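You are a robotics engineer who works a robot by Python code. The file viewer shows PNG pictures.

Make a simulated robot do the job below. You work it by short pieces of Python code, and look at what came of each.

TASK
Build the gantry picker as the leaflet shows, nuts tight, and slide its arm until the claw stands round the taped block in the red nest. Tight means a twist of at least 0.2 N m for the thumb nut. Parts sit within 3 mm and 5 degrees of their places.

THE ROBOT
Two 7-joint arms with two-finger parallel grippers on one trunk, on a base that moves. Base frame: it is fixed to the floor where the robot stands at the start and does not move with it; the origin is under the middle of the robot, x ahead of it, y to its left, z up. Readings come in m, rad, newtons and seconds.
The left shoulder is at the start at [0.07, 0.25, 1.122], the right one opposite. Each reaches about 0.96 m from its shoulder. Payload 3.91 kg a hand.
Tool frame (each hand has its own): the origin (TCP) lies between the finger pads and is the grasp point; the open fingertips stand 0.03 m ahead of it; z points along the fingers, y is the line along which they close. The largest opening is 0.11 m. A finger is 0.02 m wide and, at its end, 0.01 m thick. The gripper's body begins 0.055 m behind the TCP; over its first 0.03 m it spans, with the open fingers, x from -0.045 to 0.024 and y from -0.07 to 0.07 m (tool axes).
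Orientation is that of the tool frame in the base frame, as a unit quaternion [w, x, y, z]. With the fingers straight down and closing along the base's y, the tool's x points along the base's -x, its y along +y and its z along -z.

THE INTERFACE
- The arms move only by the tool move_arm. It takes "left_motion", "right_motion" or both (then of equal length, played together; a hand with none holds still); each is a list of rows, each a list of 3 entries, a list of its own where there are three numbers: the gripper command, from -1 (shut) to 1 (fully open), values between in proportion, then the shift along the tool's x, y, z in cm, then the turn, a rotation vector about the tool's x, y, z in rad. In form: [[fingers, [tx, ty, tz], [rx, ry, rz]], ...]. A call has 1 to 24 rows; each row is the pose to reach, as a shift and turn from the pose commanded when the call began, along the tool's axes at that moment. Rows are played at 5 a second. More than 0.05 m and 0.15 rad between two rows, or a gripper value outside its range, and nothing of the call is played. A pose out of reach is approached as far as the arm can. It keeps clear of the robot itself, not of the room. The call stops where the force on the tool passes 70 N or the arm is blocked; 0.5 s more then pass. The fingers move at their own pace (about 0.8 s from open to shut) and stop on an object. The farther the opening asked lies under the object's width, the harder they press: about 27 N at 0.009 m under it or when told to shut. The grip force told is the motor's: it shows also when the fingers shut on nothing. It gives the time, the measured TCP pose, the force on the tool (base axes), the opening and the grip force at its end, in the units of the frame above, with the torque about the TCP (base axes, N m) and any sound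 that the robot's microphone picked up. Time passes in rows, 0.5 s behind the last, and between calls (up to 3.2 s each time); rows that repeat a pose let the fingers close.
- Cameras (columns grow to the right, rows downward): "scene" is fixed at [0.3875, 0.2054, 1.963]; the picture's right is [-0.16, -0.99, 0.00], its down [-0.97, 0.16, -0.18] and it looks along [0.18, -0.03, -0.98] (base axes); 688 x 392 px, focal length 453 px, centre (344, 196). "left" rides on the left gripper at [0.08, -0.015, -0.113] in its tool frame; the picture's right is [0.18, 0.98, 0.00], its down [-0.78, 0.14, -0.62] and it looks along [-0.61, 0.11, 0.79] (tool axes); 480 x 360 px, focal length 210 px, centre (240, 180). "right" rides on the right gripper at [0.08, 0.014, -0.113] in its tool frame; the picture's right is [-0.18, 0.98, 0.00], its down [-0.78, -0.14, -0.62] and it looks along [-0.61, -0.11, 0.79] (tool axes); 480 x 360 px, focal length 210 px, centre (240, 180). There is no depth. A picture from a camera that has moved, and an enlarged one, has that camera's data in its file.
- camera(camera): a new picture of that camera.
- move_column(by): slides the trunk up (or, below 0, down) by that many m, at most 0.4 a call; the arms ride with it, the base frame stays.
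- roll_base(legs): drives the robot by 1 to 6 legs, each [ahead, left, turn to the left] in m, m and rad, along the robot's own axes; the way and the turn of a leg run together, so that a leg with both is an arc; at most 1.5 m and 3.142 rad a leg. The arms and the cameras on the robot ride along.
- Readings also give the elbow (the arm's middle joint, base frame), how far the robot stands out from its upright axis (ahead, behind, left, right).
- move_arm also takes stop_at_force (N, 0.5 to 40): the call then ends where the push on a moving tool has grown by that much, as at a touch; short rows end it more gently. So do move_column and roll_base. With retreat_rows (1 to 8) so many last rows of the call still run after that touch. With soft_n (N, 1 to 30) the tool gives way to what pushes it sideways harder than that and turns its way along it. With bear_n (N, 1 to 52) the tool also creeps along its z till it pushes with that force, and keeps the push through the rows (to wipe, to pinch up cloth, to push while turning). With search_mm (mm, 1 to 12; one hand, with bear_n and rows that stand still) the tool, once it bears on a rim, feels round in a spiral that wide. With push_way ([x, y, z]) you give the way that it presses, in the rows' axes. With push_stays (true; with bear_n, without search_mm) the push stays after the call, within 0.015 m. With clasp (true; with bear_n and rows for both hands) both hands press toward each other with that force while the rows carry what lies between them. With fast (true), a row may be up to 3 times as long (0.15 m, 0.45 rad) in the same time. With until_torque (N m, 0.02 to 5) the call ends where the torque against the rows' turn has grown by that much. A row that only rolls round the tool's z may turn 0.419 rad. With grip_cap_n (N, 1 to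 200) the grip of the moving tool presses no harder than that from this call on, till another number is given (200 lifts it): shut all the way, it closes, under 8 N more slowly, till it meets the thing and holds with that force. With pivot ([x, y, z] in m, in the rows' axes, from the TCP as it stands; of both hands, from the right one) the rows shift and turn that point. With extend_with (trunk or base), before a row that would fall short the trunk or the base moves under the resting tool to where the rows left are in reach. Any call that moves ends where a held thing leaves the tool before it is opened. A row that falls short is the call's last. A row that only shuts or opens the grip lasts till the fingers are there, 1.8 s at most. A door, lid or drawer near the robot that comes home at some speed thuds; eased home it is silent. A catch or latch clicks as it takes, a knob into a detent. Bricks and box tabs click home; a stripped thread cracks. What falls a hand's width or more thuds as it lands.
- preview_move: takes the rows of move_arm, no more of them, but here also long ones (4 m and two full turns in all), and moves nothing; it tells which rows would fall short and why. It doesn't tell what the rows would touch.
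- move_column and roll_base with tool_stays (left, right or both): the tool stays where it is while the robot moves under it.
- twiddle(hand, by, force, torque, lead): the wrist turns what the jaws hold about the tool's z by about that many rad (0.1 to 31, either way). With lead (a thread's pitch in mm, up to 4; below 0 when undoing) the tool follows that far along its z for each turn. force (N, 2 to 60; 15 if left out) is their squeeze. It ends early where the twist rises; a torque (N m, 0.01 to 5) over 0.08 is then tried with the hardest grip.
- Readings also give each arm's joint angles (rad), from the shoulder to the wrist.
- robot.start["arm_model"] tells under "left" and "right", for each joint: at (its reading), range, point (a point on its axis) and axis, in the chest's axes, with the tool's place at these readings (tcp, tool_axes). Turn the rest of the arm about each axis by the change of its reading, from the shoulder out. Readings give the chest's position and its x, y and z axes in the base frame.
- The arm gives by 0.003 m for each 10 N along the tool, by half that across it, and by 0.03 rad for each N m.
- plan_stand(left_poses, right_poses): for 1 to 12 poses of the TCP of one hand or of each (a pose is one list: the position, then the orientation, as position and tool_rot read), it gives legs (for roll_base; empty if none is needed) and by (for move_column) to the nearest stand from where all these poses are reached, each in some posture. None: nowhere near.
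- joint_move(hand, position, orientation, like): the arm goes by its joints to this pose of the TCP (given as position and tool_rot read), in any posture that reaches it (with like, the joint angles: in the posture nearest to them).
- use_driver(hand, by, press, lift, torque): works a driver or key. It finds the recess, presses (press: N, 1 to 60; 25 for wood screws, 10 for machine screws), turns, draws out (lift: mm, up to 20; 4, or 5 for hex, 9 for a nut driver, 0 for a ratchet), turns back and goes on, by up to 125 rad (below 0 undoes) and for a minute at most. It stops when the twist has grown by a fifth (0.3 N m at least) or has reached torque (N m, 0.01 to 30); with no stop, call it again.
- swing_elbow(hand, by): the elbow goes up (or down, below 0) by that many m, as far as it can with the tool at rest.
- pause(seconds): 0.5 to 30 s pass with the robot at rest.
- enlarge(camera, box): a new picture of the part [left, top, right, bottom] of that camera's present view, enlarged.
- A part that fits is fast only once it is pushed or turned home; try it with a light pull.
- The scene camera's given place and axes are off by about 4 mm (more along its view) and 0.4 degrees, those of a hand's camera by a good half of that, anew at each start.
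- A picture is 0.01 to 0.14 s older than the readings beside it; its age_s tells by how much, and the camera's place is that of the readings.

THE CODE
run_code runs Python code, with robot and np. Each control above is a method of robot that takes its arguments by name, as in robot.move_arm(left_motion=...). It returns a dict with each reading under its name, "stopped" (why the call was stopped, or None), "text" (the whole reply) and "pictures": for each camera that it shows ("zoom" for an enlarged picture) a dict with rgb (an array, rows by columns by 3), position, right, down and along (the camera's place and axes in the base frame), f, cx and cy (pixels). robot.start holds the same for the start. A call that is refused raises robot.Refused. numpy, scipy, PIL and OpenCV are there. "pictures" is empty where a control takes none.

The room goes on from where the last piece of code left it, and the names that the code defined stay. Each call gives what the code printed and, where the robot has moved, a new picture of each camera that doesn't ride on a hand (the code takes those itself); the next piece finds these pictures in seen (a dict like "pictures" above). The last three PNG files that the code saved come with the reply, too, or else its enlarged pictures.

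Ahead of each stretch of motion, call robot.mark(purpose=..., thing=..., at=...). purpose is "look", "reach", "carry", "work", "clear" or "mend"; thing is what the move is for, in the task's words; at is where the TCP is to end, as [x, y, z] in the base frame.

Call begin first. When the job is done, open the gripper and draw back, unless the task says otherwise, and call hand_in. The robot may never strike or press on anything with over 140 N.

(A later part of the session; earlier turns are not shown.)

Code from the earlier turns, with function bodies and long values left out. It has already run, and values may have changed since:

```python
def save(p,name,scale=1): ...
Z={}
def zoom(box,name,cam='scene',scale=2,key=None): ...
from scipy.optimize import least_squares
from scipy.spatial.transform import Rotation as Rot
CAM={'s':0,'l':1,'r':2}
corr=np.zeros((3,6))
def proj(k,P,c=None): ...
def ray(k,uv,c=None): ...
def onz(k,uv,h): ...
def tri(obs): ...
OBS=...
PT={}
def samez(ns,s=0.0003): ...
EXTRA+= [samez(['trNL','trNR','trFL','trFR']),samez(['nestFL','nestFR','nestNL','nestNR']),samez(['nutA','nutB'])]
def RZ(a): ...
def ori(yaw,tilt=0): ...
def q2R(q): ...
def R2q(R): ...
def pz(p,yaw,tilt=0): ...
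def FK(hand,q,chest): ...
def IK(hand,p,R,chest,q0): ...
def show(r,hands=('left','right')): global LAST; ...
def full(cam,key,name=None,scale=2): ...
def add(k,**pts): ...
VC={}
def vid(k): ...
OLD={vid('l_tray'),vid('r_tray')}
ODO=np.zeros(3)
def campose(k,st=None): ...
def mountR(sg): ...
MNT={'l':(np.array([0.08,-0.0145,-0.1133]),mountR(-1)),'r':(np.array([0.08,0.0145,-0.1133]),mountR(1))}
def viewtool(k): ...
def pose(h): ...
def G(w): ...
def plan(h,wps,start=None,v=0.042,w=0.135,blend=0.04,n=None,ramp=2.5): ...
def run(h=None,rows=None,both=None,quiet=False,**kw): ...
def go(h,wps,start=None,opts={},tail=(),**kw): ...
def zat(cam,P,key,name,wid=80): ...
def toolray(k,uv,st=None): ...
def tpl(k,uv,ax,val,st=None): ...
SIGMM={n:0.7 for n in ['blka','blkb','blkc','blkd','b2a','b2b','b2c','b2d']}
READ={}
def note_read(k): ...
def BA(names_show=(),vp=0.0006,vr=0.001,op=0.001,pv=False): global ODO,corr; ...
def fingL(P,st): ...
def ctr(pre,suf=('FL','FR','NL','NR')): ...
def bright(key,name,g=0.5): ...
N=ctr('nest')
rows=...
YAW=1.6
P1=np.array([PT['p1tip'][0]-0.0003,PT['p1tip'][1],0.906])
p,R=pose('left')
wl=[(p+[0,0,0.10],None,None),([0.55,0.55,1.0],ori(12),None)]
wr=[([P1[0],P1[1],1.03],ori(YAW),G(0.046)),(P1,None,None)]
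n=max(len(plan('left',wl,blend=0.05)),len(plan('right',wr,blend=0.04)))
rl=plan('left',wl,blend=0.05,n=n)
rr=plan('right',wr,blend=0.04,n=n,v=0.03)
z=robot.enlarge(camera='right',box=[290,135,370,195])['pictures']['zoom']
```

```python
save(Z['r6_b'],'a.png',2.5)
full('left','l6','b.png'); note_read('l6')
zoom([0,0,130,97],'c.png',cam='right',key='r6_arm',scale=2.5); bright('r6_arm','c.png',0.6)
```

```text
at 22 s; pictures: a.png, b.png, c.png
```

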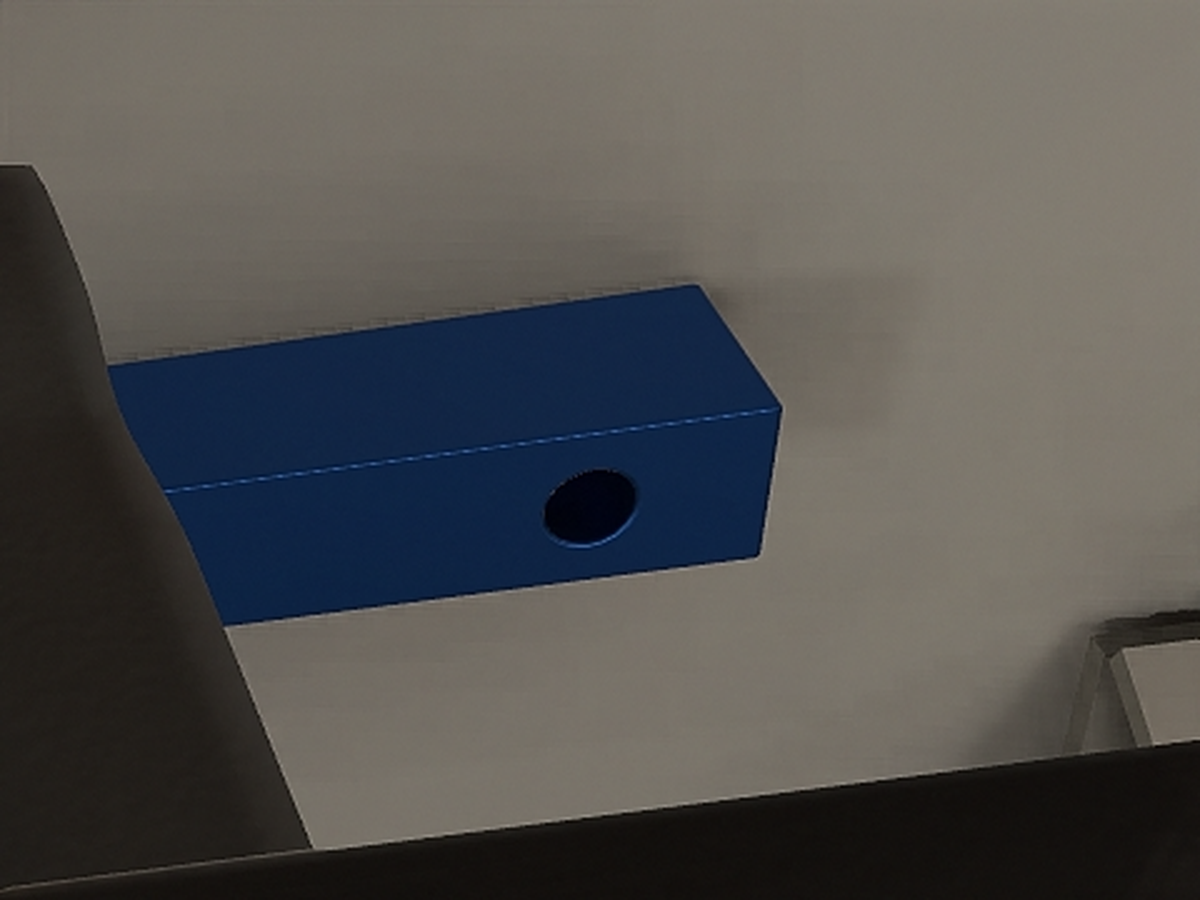

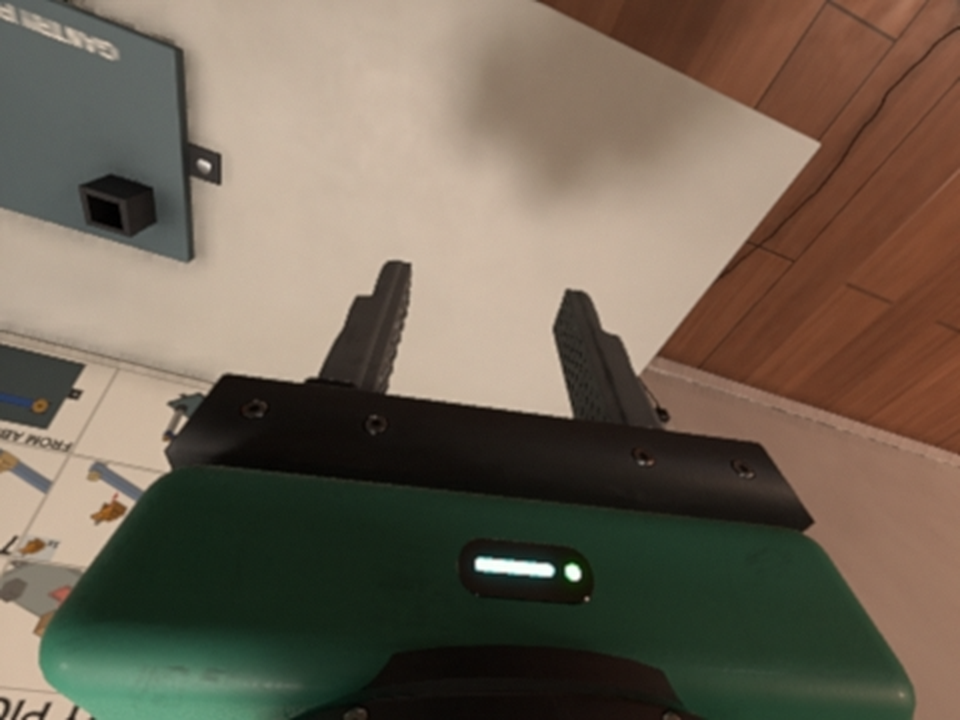

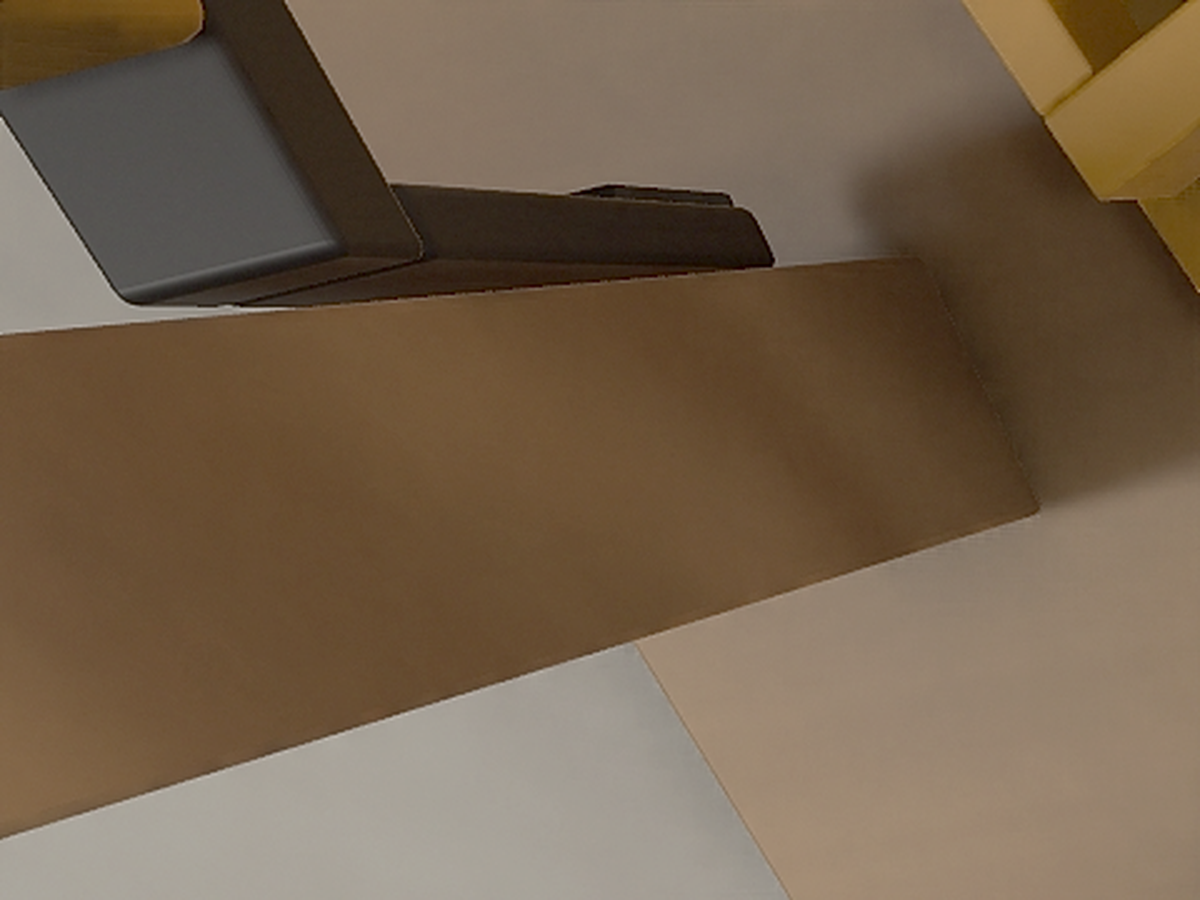

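```python
add('r6_p',p1NR=(419,458),p1NL=(730,414),p1FL=(771,652))
add('r6_p2',p2NR=(149,450),p2NL=(503,402),p2FL=(685,673))
add('r6_nut',nutB=(387,294)); add('r6_sR',sRFR=(409,549),sRFL=(936,447)); add('r6_b',bhL=(591,508),bNL=(782,407),bFL=(760,556))
def fingR(P,st):
    a=tpl('r6_p',(867,83),2,0.03,st);b=tpl('r6_p',(288,176),2,0.03,st);c=tpl('r6_p',(349,368),2,0.03,st)
    return [(a[1]+b[1])/2/0.0002,(b[0]+c[0])/2/0.0005]
print(fingR(None,None)); EXTRA.append(fingR)
BA(['nestNL','sRNL','sRFL','sRNLb','sLFL','p1NL','p1NR','p1FL','p1tip','p2NL','p2NR','p2FL','p2tip','bhR','bhL','nutB','trNL'],pv=True)
print(fingR(None,None),fingL(None,None))
p6,R6=viewtool('r6'); top=(PT['p1NR']+PT['p1FL'])/2; print(top,p6,R6,R6.T@(top-p6))
zt=(R6.T@(top-p6))[2]
cs=np.array([tpl('r6_p',uv,2,zt) for uv in [(419,458),(730,414),(771,652),(486,687)]]); print(cs,cs.mean(0))
print('side lines',[tpl('r6_nut',uv,0,cs[:2,0].mean()) for uv in [(570,634),(767,600)]])
t2=(PT['p2NR']+PT['p2FL'])/2
from scipy.ndimage import map_coordinates
zz=np.linspace(0.002,0.02,400); uv=proj('r6_p2',t2+np.c_[0*zz-0.0028,0*zz+0.001,zz])/2.5
sgl=map_coordinates(np.asarray(Z['r6_p2']['rgb']).mean(2),[uv[:,1],uv[:,0]],order=1); sgl-=sgl.mean()
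ps=np.linspace(0.5,2.5,200); am=[abs((sgl*np.exp(2j*np.pi*zz*1e3/p)).sum()) for p in ps]; print('pitch',ps[np.argmax(am)])
d=ctr('sL')-ctr('sR'); print(np.linalg.norm(d),np.degrees(np.arctan2(-d[0],d[1])))
```

```text
[np.float64(-12.63716507533875), np.float64(5.896243662088435)]
nestNL [0.5967 0.1508 0.7914] [0.8 0.4 1.6] {'s_plate': [-1.3, 1.1], 'l_sockR': [-0.3, 1.2], 'r_plate': [1.1, -1.3], 'r1_plate': [0.2, -1.8], 'l4_n': [-0.6, 0.9], 'l5_n': [-1.9, 0.4]}
sRFL [0.6852 0.053  0.8202] [0.9 0.4 1.5] {'s_plate': [0.4, 0.5], 'l_sockR': [0.3, 1.4], 'r_plate': [0.1, 0.4], 'r1_plate': [0.2, -0.5], 'r6_sR': [-0.4, -0.4]}
sRNL [0.6568 0.0525 0.8199] [0.9 0.4 1.5] {'s_plate': [-0.3, 0.1], 'l_sockR': [0.2, 0.5], 'r_plate': [1.2, 0.3], 'r1_plate': [0.5, 1.1], 'l4_sR': [-1.2, -1.3]}
sRNLb [0.6568 0.0524 0.7883] [0.9 0.4 1.6] {'s_plate': [-0.0, 0.4], 'l_sockR': [1.3, -0.1], 'r_plate': [-0.7, 0.0], 'r1_plate': [0.6, -0.3], 'l4_sR': [-1.1, 0.4]}
nutB [ 0.6892 -0.117   0.8009] [1.  0.6 1.6] {'s_tray_bot': [1.1, 0.4], 'l_tray': [0.6, -0.3], 'r_tray': [0.4, 0.1], 'r1_car': [0.6, -0.4], 'r6_nut': [-0.4, 0.6]}
p1FL [ 0.7429 -0.0855  0.9165] [1.  0.5 1.5] {'s_tray_top': [-0.6, -0.6], 'l_posts': [-0.4, -0.1], 'r1_posts': [-0.5, 0.2], 'r6_p': [0.3, -0.6]}
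p1NL [ 0.7233 -0.0861  0.916 ] [1.  0.5 1.5] {'s_tray_top': [0.0, 0.0], 'l_posts': [0.0, 0.4], 'r1_posts': [0.2, -0.5], 'r6_p': [-0.4, 0.1]}
p1NR [ 0.724  -0.1063  0.9156] [1.  0.5 1.5] {'s_tray_top': [-0.2, -0.1], 'l_posts': [-0.3, 1.3], 'r1_posts': [-0.2, 0.0], 'r6_p': [-0.1, -1.1]}
p1tip [ 0.7337 -0.096   0.9467] [1.  0.6 1.5] {'s_tray_top': [0.3, -0.1], 'l_posts': [-0.1, 0.9], 'r1_posts': [-0.0, -1.0]}
p2FL [ 0.7451 -0.1658  0.9165] [1.1 0.6 1.5] {'s_tray_top': [-0.1, 0.3], 'l_posts': [-0.1, 1.5], 'r1_posts': [-0.5, -1.7], 'r6_p2': [-0.0, 0.3]}
bhR [ 0.8317 -0.2627  0.7956] [1.3 0.8 1.8] {'s_beam': [1.3, 0.3], 'l_posts': [0.4, 0.1], 'r1_posts': [0.5, 0.1]}
trNL [ 0.5535 -0.0603  0.7849] [0.9 0.5 1.6] {'s_tray_bot': [1.8, -2.0], 'l_tray': [-0.4, 0.5], 'r_tray': [1.8, -2.3]}
p2NR [ 0.7256 -0.1866  0.9164] [1.1 0.6 1.6] {'r1_posts': [-0.2, 0.0], 's_tray_top': [1.1, 0.9], 'r6_p2': [0.6, 0.4]}
p2NL [ 0.7252 -0.1665  0.9163] [1.1 0.6 1.6] {'r1_posts': [-0.3, -0.2], 's_tray_top': [-0.2, -0.1], 'r6_p2': [-0.0, 0.1]}
p2tip [ 0.7358 -0.1764  0.9467] [1.2 0.7 1.7] {'r1_posts': [-0.1, -0.2], 's_tray_top': [-0.0, -0.2]}
sLFL [0.6781 0.3248 0.8203] [0.7 0.5 1.5] {'s1_sockL': [-0.0, -1.5], 'l_sockL': [-0.4, 0.7], 'l1_sockL': [-0.1, 0.1], 'l4_sL': [0.6, -1.3]}
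bhL [0.8245 0.0087 0.7958] [1.  0.5 1.6] {'r1_beam': [0.2, 0.5], 's_beam': [0.3, 0.7], 'l1_beam': [0.3, -0.2], 'r6_b': [-0.1, 0.3]}
mount [[ 1.12 -0.35  3.6   1.81 -3.21  6.78]
 [-2.31  0.34 -0.68  2.77 -1.2   3.03]
 [ 1.8  -0.03  2.24 -1.33  2.78 -4.08]] odo [-0.6935 -0.4747 -0.3153] cost 106.93476271263214
l [0.5022 0.2429 1.2828] [ 0.42  0.11  1.3  -0.22 -0.29  0.37]
l [0.5407 0.1094 0.9692] [ 0.13 -0.91 -1.52  0.25  0.28 -1.3 ]
l [0.5408 0.1133 0.9491] [ 0.5  -1.09 -0.23 -0.11  0.27  0.04]
l [0.6419 0.3734 1.2839] [-0.39  0.39  0.39  0.16  0.38  0.09]
l [0.6634 0.5233 0.99  ] [ 0.21 -0.15  0.05 -0.04 -0.09 -0.01]
l [0.679  0.4287 0.9384] [ 0.46  0.25  0.07 -0.95  0.27  0.18]
r [ 0.3567 -0.2323  1.242 ] [-0.79 -0.38  1.22  0.07  0.37  0.12]
r [ 0.4952 -0.1011  1.2435] [-0.19 -1.28  0.06 -0.16 -0.43 -0.21]
r [ 0.6532 -0.0818  1.0196] [-0.41 -1.15 -0.75 -0.92  0.78  0.49]
[np.float64(-4.678776841998619), np.float64(4.766496294306963)] [np.float64(-0.9531393181358253), np.float64(1.0155448059836618)]
[ 0.7335 -0.0959  0.916 ] [ 0.7334 -0.0957  0.9058] [[-0.9996 -0.0294  0.0018]
 [-0.0294  0.9996 -0.0053]
 [-0.0017 -0.0054 -1.    ]] [-0.0001 -0.0002 -0.0103]
[[ 0.0099 -0.0102 -0.0103]
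 [ 0.0098  0.0099 -0.0103]
 [-0.0103  0.0098 -0.0103]
 [-0.0101 -0.0104 -0.0103]] [-0.0002 -0.0002 -0.0103]
side lines [array([ 0.0099, -0.0099,  0.1105]), array([0.0099, 0.0109, 0.1101])]
pitch 2.057788944723618
0.2716846000706745 1.5190556909486574
at 22 s; pictures: none, as the robot has not moved
```

```python
BIAS=np.zeros((3,3))
def campose(k,st=None):
    c,vc,odo,bi=(corr,VC,ODO,BIAS) if st is None else st
    z=Z[k]; d=c[CAM[k[0]]]
    if 'R' not in z:
        u,_,vt=np.linalg.svd(np.array([z['right'],z['down'],z['along']]).T); z['R']=u@vt; z['vid']=vid(k)
    R=z['R']; p=np.array(z['position'])+R@d[:3]+bi[CAM[k[0]]]; R=R@Rot.from_rotvec(d[3:]).as_matrix()
    v=z['vid']
    if v in vc: p=p+vc[v][:3]; R=Rot.from_rotvec(vc[v][3:]).as_matrix()@R
    if v in OLD:
        Q=Rot.from_rotvec([0,0,odo[2]]).as_matrix(); p=Q@p+[odo[0],odo[1],0]; R=Q@R
    return p,R
def viewtool(k):
    campose(k); z=Z[k]; mp,mR=MNT[k[0]]; R=z['R']; p=np.array(z['position'])+BIAS[CAM[k[0]]]; v=VC.get(z['vid'])
    if v is not None: p=p+v[:3]; R=Rot.from_rotvec(v[3:]).as_matrix()@R
    Rt=R@mR.T; return p-Rt@mp,Rt
def BA(names_show=(),vp=0.0006,vr=0.001,op=0.0007,pv=False):
    global corr,ODO,BIAS
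    names=[n for n in OBS if len(OBS[n])>=2]
    P0={n:PT[n] if n in PT else tri(OBS[n]) for n in names}
    byk={}
    for i,n in enumerate(names):
        for k,uv in OBS[n].items():
            dist=np.linalg.norm(P0[n]-Z[k]['position'])
            byk.setdefault(k,[]).append((i,uv,np.hypot(1.2,Z[k]['f']*Z[k]['scale']*SIGMM.get(n,0.1)*1e-3/dist)))
    views=sorted({vid(k) for k in byk if vid(k)}); nv=len(views)
    x0=np.concatenate([corr.ravel(),ODO,BIAS[1:].ravel()]+[VC.get(v,np.zeros(6)) for v in views]+[P0[n] for n in names])
    pri=np.array([[.003,.003,.006,.005,.005,.005],[.0025,.0025,.004,.004,.004,.004],[.0025,.0025,.004,.004,.004,.004]])
    o=27+6*nv
    idx={k:([a[0] for a in l],np.array([a[1] for a in l],float),np.array([[a[2]] for a in l])) for k,l in byk.items()}
    rd=[]
    for j,v in enumerate(views):
        if v in READ:
            k,p,R=READ[v]; z=Z[k]; mp,mR=MNT[k[0]]; Rt=z['R']@mR.T
            rd.append((j,np.r_[p-(z['position']-Rt@mp),Rot.from_matrix(R@Rt.T).as_rotvec()]))
    def res(x):
        c=x[:18].reshape(3,6); V=x[27:o].reshape(-1,6); P=x[o:].reshape(-1,3); st=(c,dict(zip(views,V)),x[18:21],np.r_[0,0,0,x[21:27]].reshape(3,3))
        out=[(c/pri).ravel(),x[18:21]/op,x[21:27]/0.001,(V/([vp]*3+[vr]*3)).ravel()]
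        for j,d in rd: out.append((V[j]-d)/([vp]*3+[vr*1.3]*3))
        for k,(ii,uv,sg) in idx.items(): out.append(((proj(k,P[ii],st)-uv)/sg).ravel())
        Pd=dict(zip(names,P))
        for f in EXTRA: out.append(np.atleast_1d(f(Pd,st)).ravel())
        return np.concatenate(out)
    s=least_squares(res,x0,x_scale=1e-3,loss='soft_l1',f_scale=3,max_nfev=12)
    corr=s.x[:18].reshape(3,6); ODO=s.x[18:21]; BIAS=np.r_[0,0,0,s.x[21:27]].reshape(3,3)
    for v,d in zip(views,s.x[27:o].reshape(-1,6)): VC[v]=d
    sd=np.sqrt(np.diag(np.linalg.inv(s.jac.T@s.jac)))
    for n,P,e in zip(names,s.x[o:].reshape(-1,3),sd[o:].reshape(-1,3)):
        PT[n]=P
        if n in names_show: print(n,P,np.round(e*1e3,1),{k:np.round(proj(k,P)-uv,1).tolist() for k,uv in OBS[n].items()})
    print('mount',np.round(corr*1e3,2),'odo',ODO*1e3,'bias',BIAS[1:]*1e3,'cost',s.cost)
    if pv:
        for v in views: print(v[0],np.array(v[1:]),np.round(VC[v]*1e3,2))
def fingR2(P,st):
    a=tpl('r6_p',(867,83),2,0.03,st);b=tpl('r6_p',(288,176),2,0.03,st)
    a2=tpl('r1_beam',(1106,27),2,0.03,st);b2=tpl('r1_arm',(347,597),2,0.03,st);c2=tpl('r1_arm',(431,782),2,0.03,st)
    return [(a2[1]+b2[1])/2/0.0002,(b2[0]+c2[0])/2/0.0005,((a2[1]-b2[1])-(a[1]-b[1])-0.0636)/0.0003]
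def fingL2(P,st):
    a=tpl('l2_f1',(514,316),2,0.03,st);b=tpl('l2_f2',(520,364),2,0.03,st)
    c=tpl('r6_p',(867,83),2,0.03,st);d=tpl('r6_p',(288,176),2,0.03,st)
    return [((b[1]-a[1]-0.0608)-(c[1]-d[1]-0.0462))/0.0003]
print(fingR2(None,None),fingL2(None,None)); EXTRA+= [fingR2,fingL2]
BA(['nestNL','sRNL','sRNLb','sLFL','p1NL','p1tip','p2tip','bhR','bhL','nutB','trNL'],pv=True)
print(np.array(fingR(None,None)+fingR2(None,None)+fingL(None,None)+fingL2(None,None)))
print(tpl('r6_p',(867,83),2,0.03),tpl('r6_p',(288,176),2,0.03),tpl('r6_p',(349,368),2,0.03))
p6,R6=viewtool('r6'); top=(PT['p1NR']+PT['p1FL'])/2; print(top,p6,R6,R6.T@(top-p6))
zt=(R6.T@(top-p6))[2]
cs=np.array([tpl('r6_p',uv,2,zt) for uv in [(419,458),(730,414),(771,652),(486,687)]]); print(cs,cs.mean(0))
```

```text
[np.float64(-4.726843816909125), np.float64(4.217825538915573), np.float64(-0.14004027240286748)] [np.float64(0.4585657904201263)]
nestNL [0.5973 0.1513 0.7943] [0.9 0.8 1.1] {'s_plate': [-0.8, 1.1], 'l_sockR': [-1.0, 1.0], 'r_plate': [0.7, -1.1], 'r1_plate': [-0.4, -1.6], 'l4_n': [-0.5, 0.7], 'l5_n': [-0.4, 0.9]}
sRNL [0.6572 0.0538 0.8225] [0.9 0.8 1.1] {'s_plate': [-0.4, 0.3], 'l_sockR': [0.4, 0.4], 'r_plate': [0.8, 0.2], 'r1_plate': [0.3, 1.0], 'l4_sR': [-1.0, -1.1]}
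sRNLb [0.6571 0.0537 0.7912] [0.9 0.8 1.1] {'s_plate': [-0.1, 0.5], 'l_sockR': [1.5, -0.1], 'r_plate': [-0.8, -0.1], 'r1_plate': [0.6, -0.4], 'l4_sR': [-1.2, 0.7]}
nutB [ 0.6895 -0.1147  0.8039] [0.9 0.8 1.1] {'s_tray_bot': [1.3, 0.1], 'l_tray': [0.6, -0.0], 'r_tray': [0.3, 0.3], 'r1_car': [0.6, -0.2], 'r6_nut': [-0.3, 0.1]}
p1NL [ 0.7234 -0.0839  0.9181] [0.9 0.8 1.1] {'s_tray_top': [-0.0, 0.0], 'l_posts': [-0.0, 0.1], 'r1_posts': [0.1, -0.3], 'r6_p': [-0.1, 0.2]}
p1tip [ 0.7338 -0.0937  0.9487] [0.9 0.8 1.1] {'s_tray_top': [0.1, -0.1], 'l_posts': [-0.2, 0.6], 'r1_posts': [0.1, -0.7]}
bhR [ 0.8311 -0.2592  0.7989] [1.1 1.  1.3] {'s_beam': [1.2, 0.4], 'l_posts': [0.3, 0.2], 'r1_posts': [0.7, 0.1]}
trNL [ 0.5546 -0.0584  0.788 ] [0.9 0.8 1.1] {'s_tray_bot': [2.0, -2.1], 'l_tray': [-0.7, 0.7], 'r_tray': [2.5, -2.3]}
p2tip [ 0.7358 -0.1736  0.9488] [1.1 0.9 1.3] {'r1_posts': [-0.1, 0.0], 's_tray_top': [-0.1, 0.0]}
sLFL [0.6783 0.3245 0.8227] [0.9 0.8 1.1] {'s1_sockL': [-0.2, -1.5], 'l_sockL': [-0.5, 0.8], 'l1_sockL': [-0.2, -0.1], 'l4_sL': [0.7, -1.1]}
bhL [0.8239 0.0104 0.7988] [1.  0.8 1.1] {'r1_beam': [-0.1, 0.5], 's_beam': [0.6, 0.7], 'l1_beam': [0.4, -0.2], 'r6_b': [0.1, 0.4]}
mount [[ 1.05 -1.56  7.76  1.66 -3.73  6.02]
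 [-2.13  0.76 -0.76  3.18 -1.21  2.43]
 [ 3.02  1.42  2.83 -2.    3.53 -4.86]] odo [-0.0008  0.0607 -0.0228] bias [[ 0.5698 -0.2045  0.276 ]
 [-0.7665  0.3537 -0.1119]] cost 78.11712626661993
l [0.5022 0.2429 1.2828] [ 0.29 -0.22  0.72 -0.32 -0.31  0.29]
l [0.5407 0.1094 0.9692] [ 0.42 -0.08 -0.5   0.57 -0.11 -0.83]
l [0.5408 0.1133 0.9491] [ 1.03 -0.23  0.21  0.35  0.18  0.24]
l [0.6419 0.3734 1.2839] [-0.55  0.17 -0.01  0.13  0.71 -0.12]
l [0.6634 0.5233 0.99  ] [ 0.11 -0.25  0.01 -0.12 -0.05 -0.04]
l [0.679  0.4287 0.9384] [ 0.46 -0.02 -0.1  -1.17  0.28  0.15]
r [ 0.3567 -0.2323  1.242 ] [-0.29  0.27  0.77  0.27  0.17  0.08]
r [ 0.4952 -0.1011  1.2435] [ 0.15 -0.62 -0.14  0.06 -0.29 -0.14]
r [ 0.6532 -0.0818  1.0196] [-0.83 -0.47  0.45 -0.83  1.03  0.65]
[ 0.0222  0.5821 -0.0265 -0.0374  0.5662  0.1471  0.3622  0.3343]
[0.0096 0.0235 0.03  ] [ 0.0096 -0.0235  0.03  ] [-0.0091 -0.0235  0.03  ]
[ 0.7335 -0.0937  0.9182] [ 0.7322 -0.0946  0.9068] [[-0.9996 -0.0295  0.0016]
 [-0.0295  0.9995 -0.0053]
 [-0.0014 -0.0053 -1.    ]] [-0.0014  0.0009 -0.0114]
[[ 0.0086 -0.0091 -0.0114]
 [ 0.0085  0.0109 -0.0114]
 [-0.0116  0.0109 -0.0114]
 [-0.0113 -0.0092 -0.0114]] [-0.0015  0.0009 -0.0114]
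at 22 s; pictures: none, as the robot has not moved
```

```python
r=run('right',[[G(0.034),[-0.15,0.09,0],[-0.0053,0.0016,0]],[-1,[-0.15,0.09,0],[-0.0053,0.0016,0]]])
assert 0.016<r['right_gripper_width']<0.022
SL=ctr('sL');SR=ctr('sR'); print(SL,SR)
p,R=pose('right'); T=SL-BIAS[2]+[0,0,0.119+0.006]
robot.mark(purpose='carry',thing='first post',at=[float(T[0]),float(T[1]),0.91])
r=go('right',[(p+[0,0,0.085],None,None),([T[0],T[1],0.992],ori(1.55),None),(T,None,None)],blend=0.035,ramp=4)
full('right','r7','a.png'); note_read('r7'); zat('right',SL,'r7_s','b.png'); bright('r7_s','b.png',0.6); zat('left',SL-[0,0,0.005],'l7_s','c.png'); bright('l7_s','c.png',0.6); note_read('l7_s')
```

```text
time_s: 22.3
right_position: [0.7344, -0.0948, 0.9074]
right_tool_rot: [0.001, -0.015, 1.0, -0.001]
right_force: [-0.1, 0.3, 0.5]
right_ft_torque: [-0.01, 0.01, 0.01]
right_gripper_width: 0.0197
right_grip_force: 27.0
right_joint angles: [1.232, 0.763, -1.424, 1.71, -1.827, 1.515, -2.234]
right_elbow: [0.4954, -0.3804, 1.1229]
right joints allow a turn about the tool's z of: [5.411, -0.698]
robot x, y, heading: [0.1389, 0.1269, 0.0]
chest position: [0.1437, 0.132, 1.2212]
[0.6645 0.3099 0.8226] [0.6717 0.0398 0.8226]
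time_s: 26.1
right_position: [0.6666, 0.31, 0.9494]
right_tool_rot: [0.0, -0.011, 1.0, 0.004]
right_force: [-0.3, 1.3, -1.3]
right_ft_torque: [-0.03, 0.01, -0.02]
right_gripper_width: 0.0197
right_grip_force: 26.7
right_joint angles: [1.337, -0.105, -1.497, 1.347, -1.82, 1.602, -1.724]
right_elbow: [0.5946, -0.0575, 1.1327]
right joints allow a turn about the tool's z of: [4.887, -1.222]
robot x, y, heading: [0.1389, 0.1269, 0.0]
chest position: [0.1433, 0.1332, 1.2206]
at 26 s; pictures: scene, a.png, b.png, c.png
```

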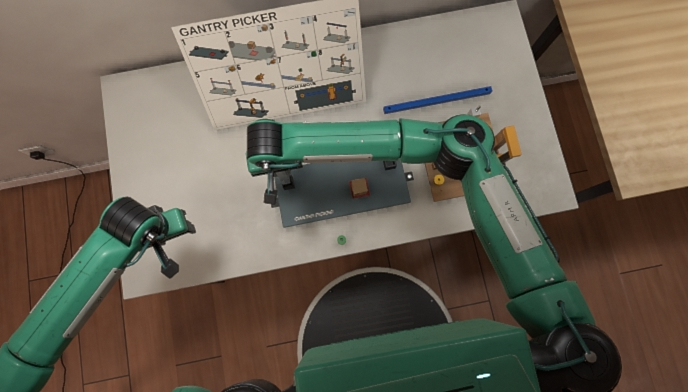

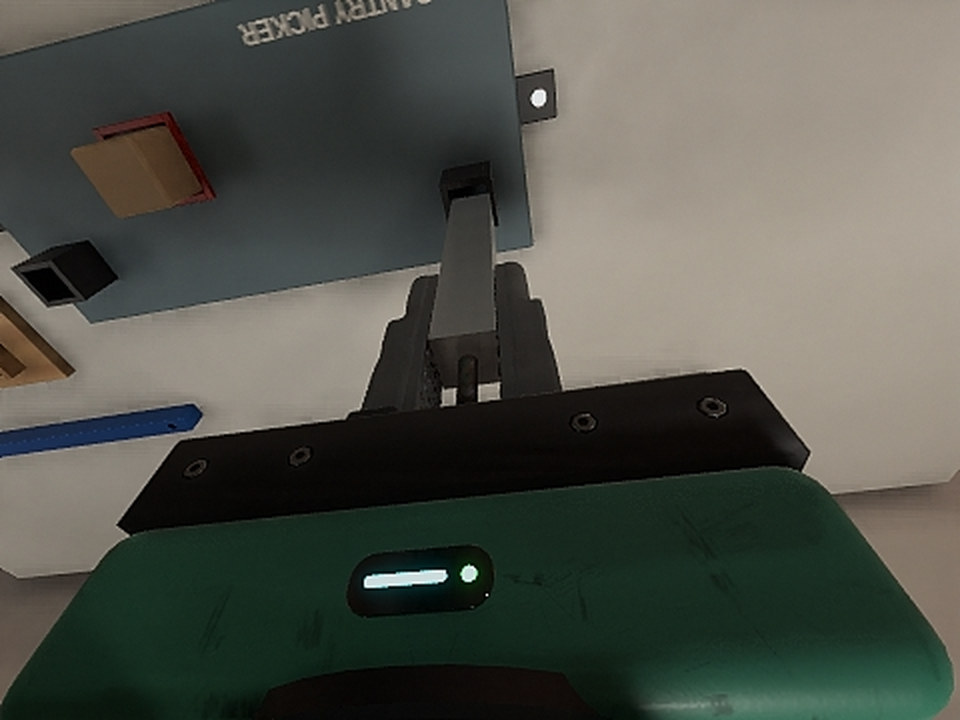

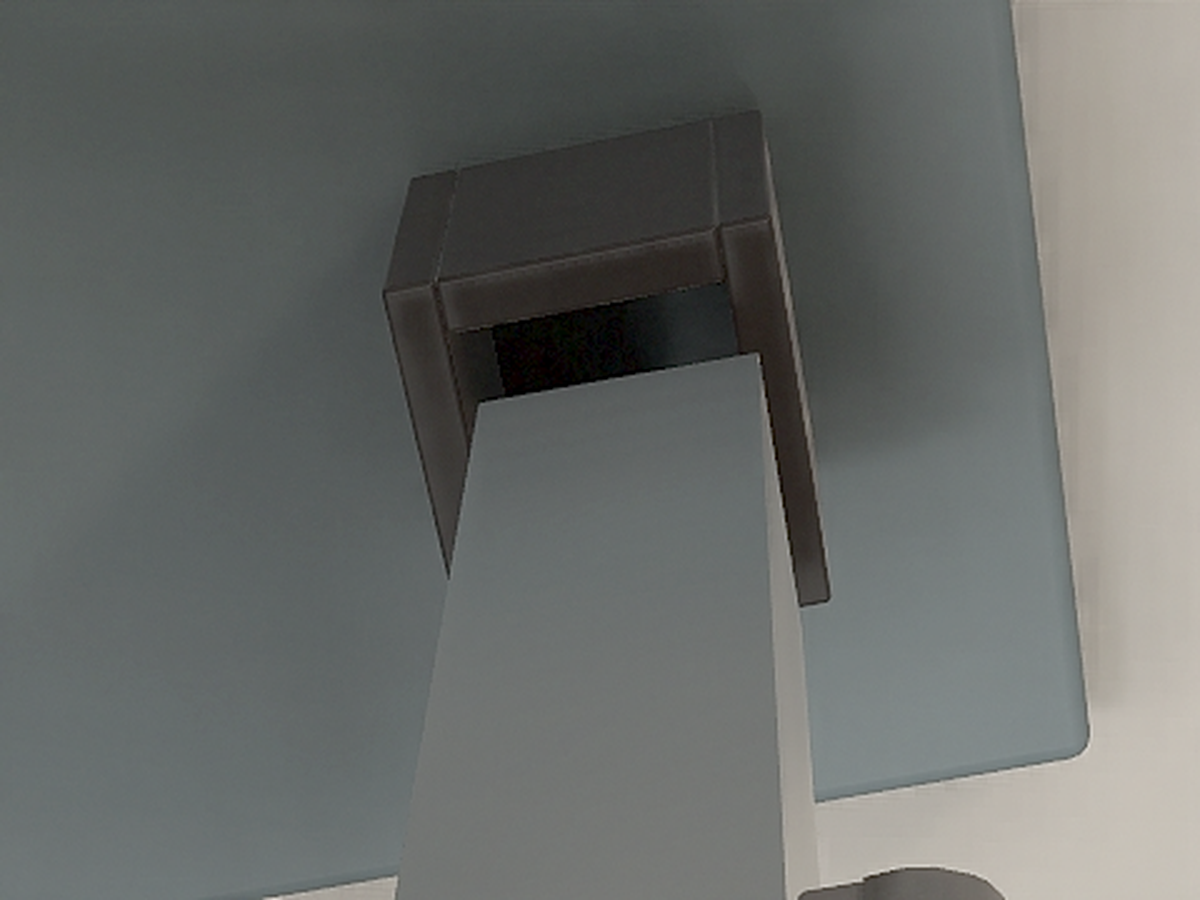

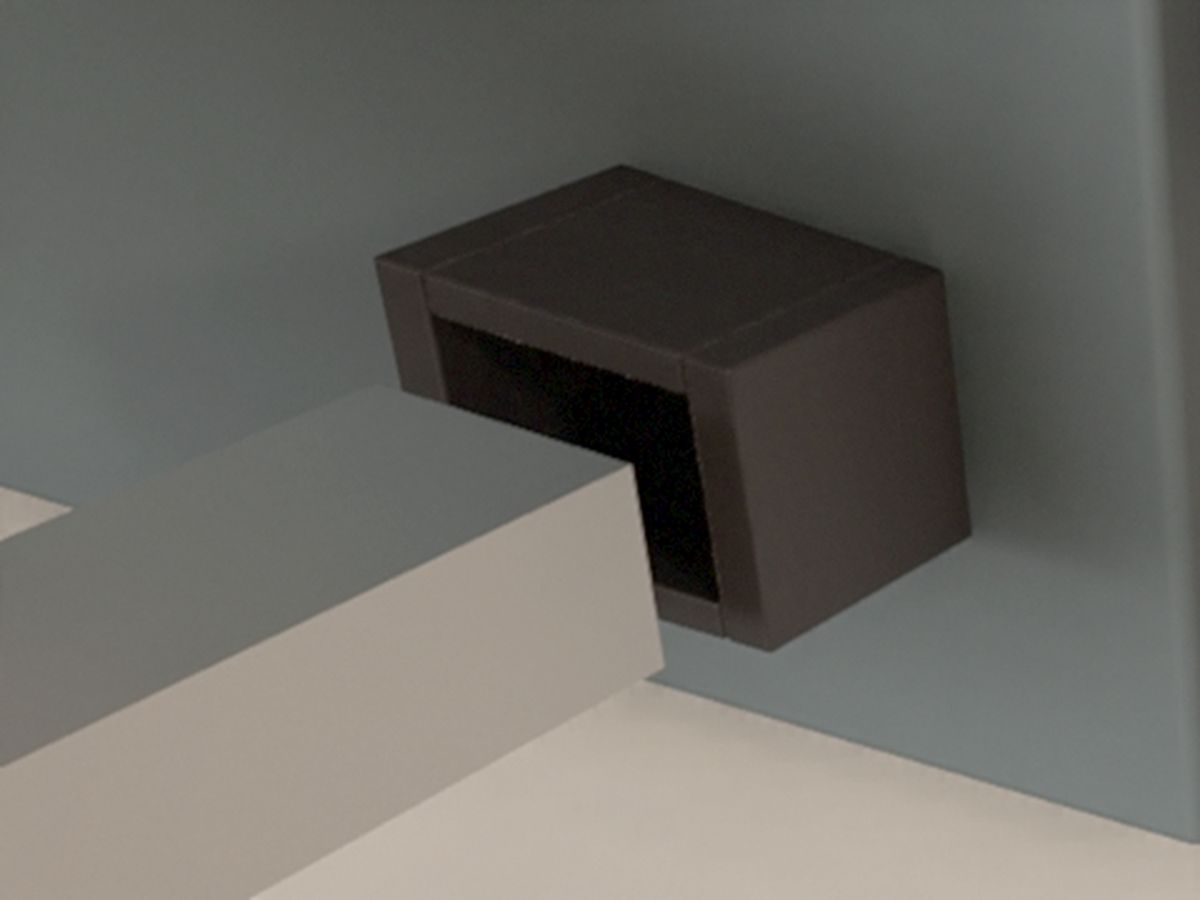

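```python
add('r7_s',sLNR=(383,292),sLNL=(771,217),sLFL=(831,600),sLNRb=(412,178),sLNLb=(760,110),sLiNR=(449,335),sLiNL=(725,281),q1NR=(479,403),q1NL=(758,353))
add('l7_s',sLNR=(375,260),sLNL=(730,370),sLFL=(769,653),sLNRb=(622,163),sLNLb=(944,271),sLiNR=(432,314),sLiNL=(687,394),q1NR=(376,383),q1NL=(633,463))
BA(['sLNR','sLNL','sLFL','sLiNR','sLiNL','q1NR','q1NL'],pv=True)
def offs(a,b):
    A=(PT[a+'NR']+PT[a+'NL'])/2;B=(PT[b+'NR']+PT[b+'NL'])/2
    for n in (a,b):
        d=PT[n+'NL']-PT[n+'NR']; print(n,np.linalg.norm(d),np.degrees(np.arctan2(-d[0],d[1])))
    return B-A
print(offs('q1','sLi'))
p7,R7=viewtool('r7'); print(p7,R7, R7.T@((PT['q1NR']+PT['q1NL'])/2-p7))
zoom([195,145,275,205],'a.png',cam='right',key='r7_top',scale=2.5); bright('r7_top','a.png',0.6)
```

```text
sLFL [0.678  0.3245 0.8226] [0.9 0.8 1. ] {'s1_sockL': [0.4, -1.3], 'l_sockL': [-1.0, 0.3], 'l1_sockL': [-1.0, -1.2], 'l4_sL': [1.1, -0.9], 'r7_s': [-0.8, 0.7], 'l7_s': [1.5, 0.9]}
sLNR [0.6506 0.2954 0.8224] [0.8 0.8 1. ] {'s1_sockL': [0.6, 0.0], 'l_sockL': [-0.3, -0.2], 'l1_sockL': [0.1, 0.7], 'l4_sL': [-0.4, 1.5], 'r7_s': [2.2, -0.0], 'l7_s': [-0.4, -2.3]}
sLNL [0.6497 0.3237 0.8224] [0.8 0.8 1. ] {'s1_sockL': [0.1, -0.2], 'l_sockL': [1.2, 0.1], 'l1_sockL': [0.1, 1.3], 'l4_sL': [0.4, -0.6], 'r7_s': [-1.0, -0.7], 'l7_s': [-0.6, 0.3]}
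sLiNR [0.6542 0.2994 0.8225] [0.9 0.8 1.1] {'r7_s': [-0.2, -0.2], 'l7_s': [0.0, 0.2]}
sLiNL [0.6535 0.3199 0.8224] [0.9 0.8 1. ] {'r7_s': [-0.2, -0.3], 'l7_s': [0.0, 0.3]}
q1NR [0.6562 0.3017 0.8331] [0.9 0.8 1.1] {'r7_s': [0.0, 0.0], 'l7_s': [-0.0, -0.0]}
q1NL [0.6558 0.3217 0.8329] [0.9 0.8 1. ] {'r7_s': [-0.6, -0.8], 'l7_s': [0.1, 0.8]}
mount [[ 1.2  -1.55  7.65  1.58 -3.86  5.38]
 [-2.1   0.83 -0.69  3.45 -1.23  1.64]
 [ 2.93  1.34  2.88 -2.37  4.17 -5.32]] odo [-0.0312  0.0201 -0.0301] bias [[ 0.4304 -0.219   0.3862]
 [-0.6173  0.385  -0.2227]] cost 91.91012581711038
l [0.4738 0.5183 1.1111] [-0.31 -0.12  1.25  0.05 -0.45  0.66]
l [0.5022 0.2429 1.2828] [ 0.29 -0.15  0.57  0.02 -0.33  0.3 ]
l [0.5407 0.1094 0.9692] [ 0.44 -0.06 -0.63  0.68 -0.05 -0.87]
l [0.5408 0.1133 0.9491] [ 1.01 -0.22  0.17  0.35  0.2   0.24]
l [0.6419 0.3734 1.2839] [-0.59  0.33 -0.16  0.4   0.77 -0.12]
l [0.6634 0.5233 0.99  ] [ 0.01 -0.23 -0.03 -0.11  0.01 -0.04]
l [0.679  0.4287 0.9384] [ 0.4  -0.01 -0.11 -1.17  0.31  0.16]
r [ 0.3567 -0.2323  1.242 ] [-0.32  0.16  0.8   0.16  0.23  0.07]
r [ 0.4952 -0.1011  1.2435] [ 0.03 -0.71 -0.03  0.02 -0.12 -0.19]
r [0.5858 0.3232 1.0631] [ 0.43 -0.4  -0.32  1.06 -0.34  0.63]
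r [ 0.6532 -0.0818  1.0196] [-0.89 -0.43  0.56 -0.84  1.15  0.69]
q1 0.019979093414769854 1.064648786762245
sLi 0.02052322938552356 1.808460950534011
[-0.0021 -0.0021 -0.0106]
[0.6659 0.3111 0.9492] [[-0.9998 -0.021   0.0001]
 [-0.021   0.9998  0.0065]
 [-0.0002  0.0065 -1.    ]] [0.0099 0.0001 0.1162]
at 26 s; pictures: a.png
```

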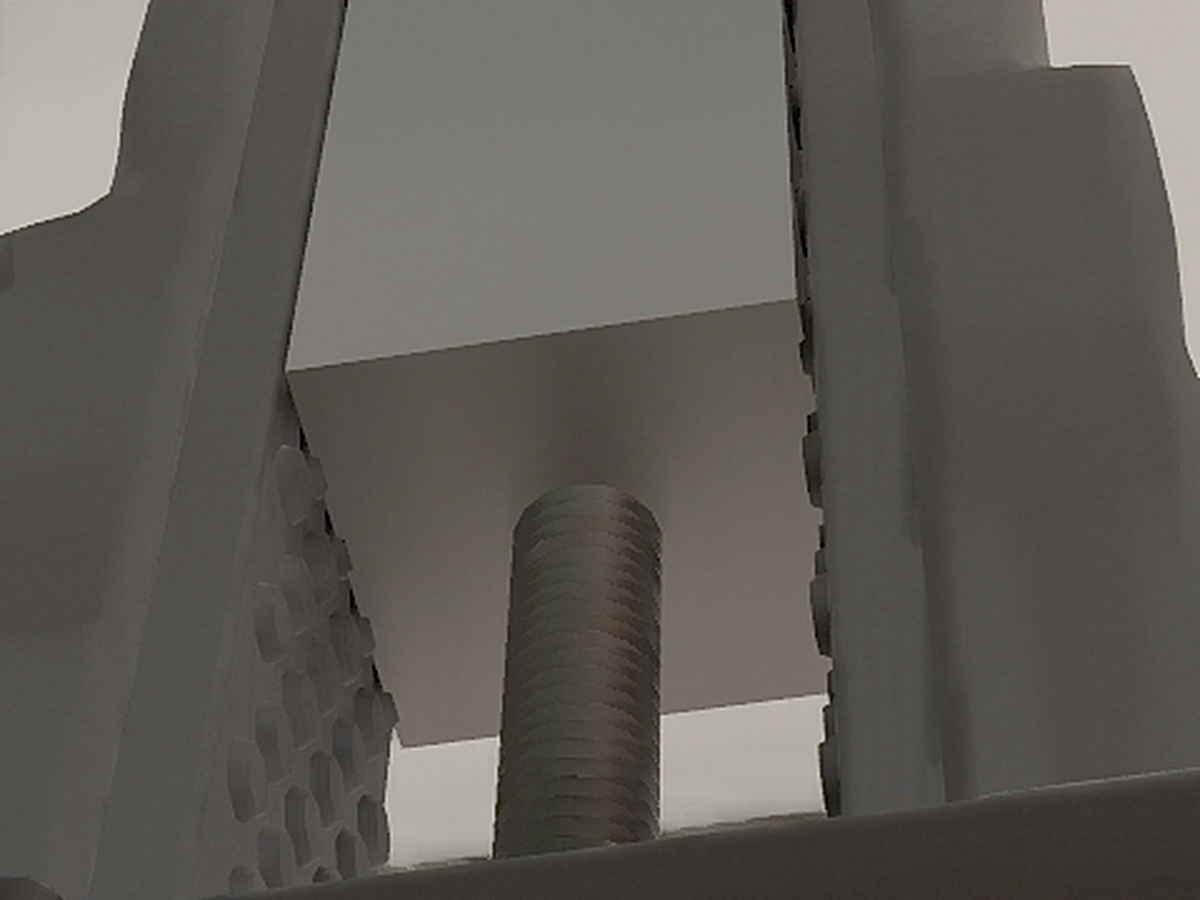

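```python
ft=np.array([0,0,0.1162]); foot=p7+R7@ft
Rt=ori(1.55); pt=foot+[-0.00184,-0.0021,-0.009]-Rt@ft
r=go('right',[(pt,Rt,None)],start=(p7,R7),n=3)
zat('right',SL,'r8_s','b.png'); note_read('r8_s'); bright('r8_s','b.png',0.6); zat('left',SL-[0,0,0.005],'l8_s','c.png'); bright('l8_s','c.png',0.6); note_read('l8_s')
print(pt,viewtool('r8_s'))
```

```text
time_s: 27.0
right_position: [0.6643, 0.3086, 0.9394]
right_tool_rot: [-0.001, -0.015, 1.0, -0.002]
right_force: [-0.4, 0.5, -0.3]
right_ft_torque: [-0.03, -0.02, 0.0]
right_gripper_width: 0.0197
right_grip_force: 27.1
right_joint angles: [1.328, -0.105, -1.511, 1.344, -1.826, 1.597, -1.733]
right_elbow: [0.5959, -0.0553, 1.1275]
right joints allow a turn about the tool's z of: [4.887, -1.222]
robot x, y, heading: [0.1389, 0.1269, 0.0]
chest position: [0.1433, 0.1333, 1.2206]
[0.6641 0.3098 0.9402] (array([0.666 , 0.3082, 0.9396]), array([[-0.9995, -0.03  , -0.0024],
       [-0.03  ,  0.9995, -0.0035],
       [ 0.0025, -0.0035, -1.    ]]))
at 27 s; pictures: scene, b.png, c.png
```

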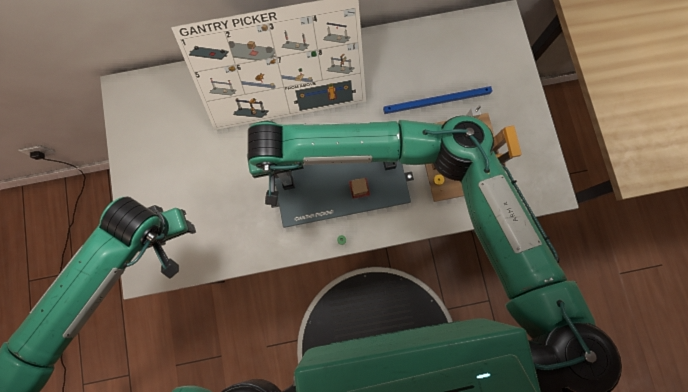

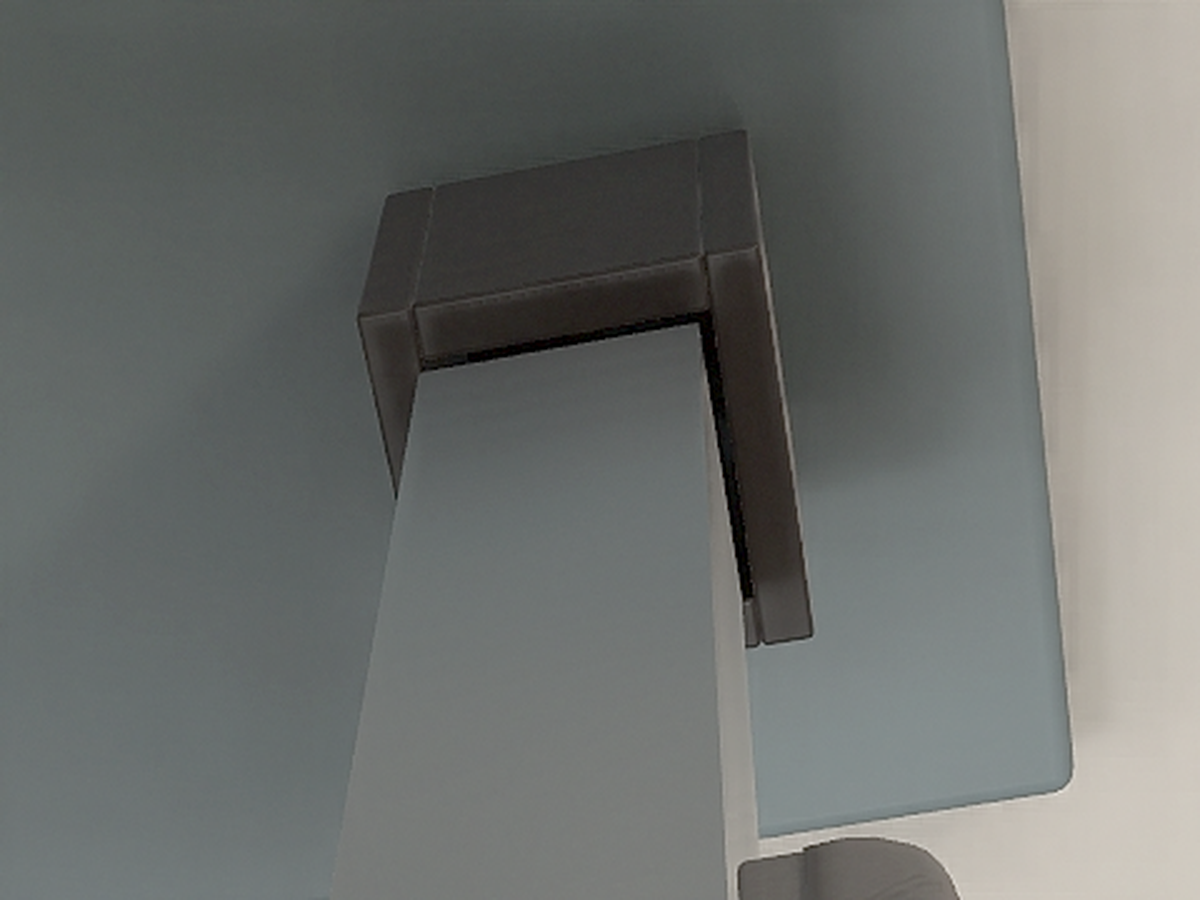

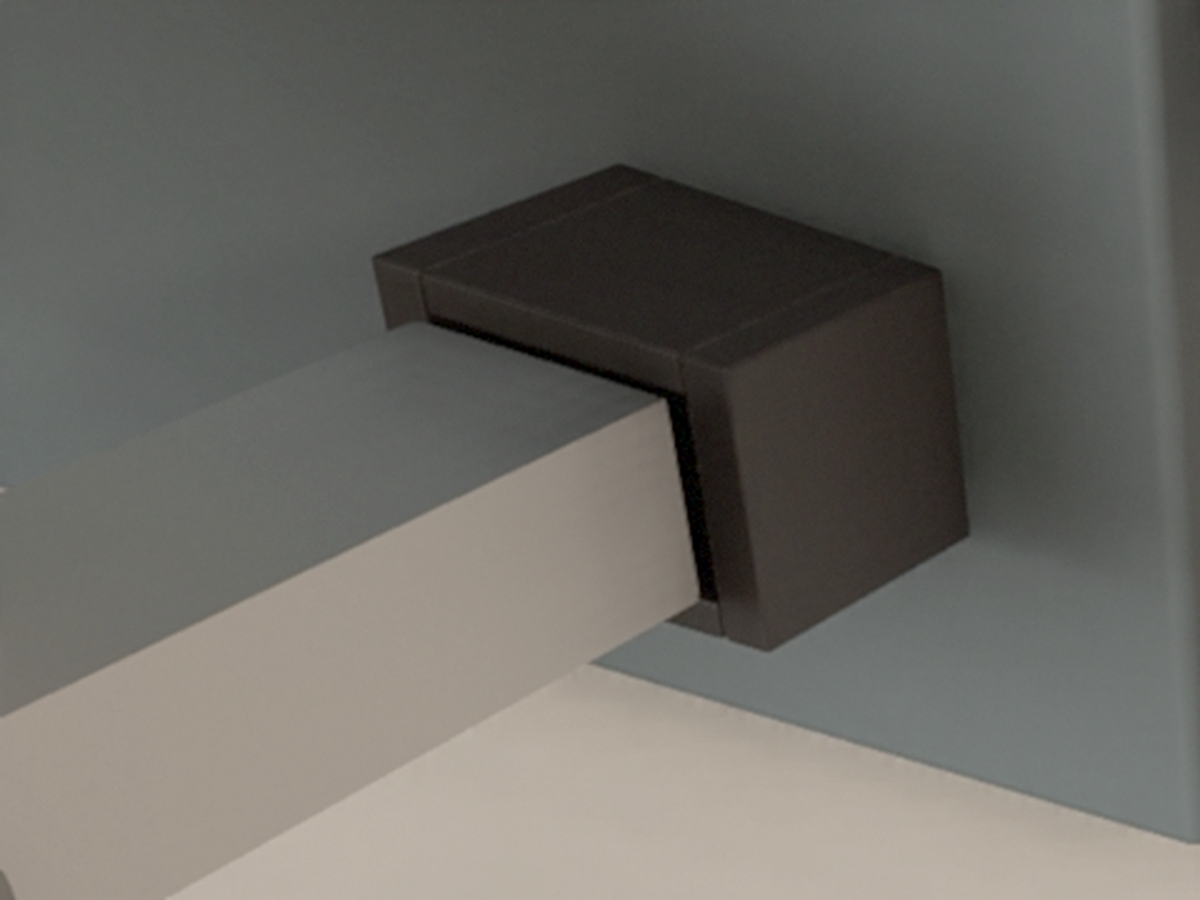

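```python
def rel(k1,k2,a1,a2,b1,b2): return tri({k1:b1,k2:b2})-tri({k1:a1,k2:a2})
d1=rel('r8_s','l8_s',(697,322),(666,399),(712,311),(685,395)); d2=rel('r8_s','l8_s',(419,372),(415,319),(424,360),(431,314)); print(d1,d2)
d=(d1+d2)/2+[0.00026,0,0]; p,R=pose('right'); t=R.T@d*100; print(t)
assert np.abs(t[:2]).max()<0.12
rows=[[-1,[t[0],t[1],0.0],[0,0,0]],[-1,[t[0],t[1],0.1],[0,0,0]],[-1,[t[0],t[1],0.3],[0,0,0]]]+[[-1,[t[0],t[1],z],[0,0,0]] for z in np.arange(0.7,4.0,0.4)]
robot.mark(purpose='work',thing='first post into the left socket',at=[0.665,0.31,0.907])
r=run('right',rows,stop_at_force=12)
zat('left',SL-[0,0,0.005],'l9_s','c.png'); bright('l9_s','c.png',0.6)
```

```text
[-0.0004  0.0011 -0.0009] [-0.0003  0.0004 -0.0013]
[0.0085 0.0757 0.1113]
time_s: 30.2
right_position: [0.6641, 0.3101, 0.9082]
right_tool_rot: [0.001, -0.015, 1.0, 0.0]
right_force: [0.2, 0.3, 0.6]
right_ft_torque: [-0.01, -0.01, 0.01]
right_gripper_width: 0.0197
right_grip_force: 27.0
right_joint angles: [1.285, -0.106, -1.538, 1.323, -1.866, 1.56, -1.744]
right_elbow: [0.588, -0.0549, 1.1105]
right joints allow a turn about the tool's z of: [5.061, -1.222]
robot x, y, heading: [0.1389, 0.1269, 0.0]
chest position: [0.1428, 0.1333, 1.2211]
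stopped in row 12 (right hand): the force on the tool changed by as much as was asked; the commanded pose now lies on the row's line, as far along as the tool got
at 30 s; pictures: scene, c.png
```

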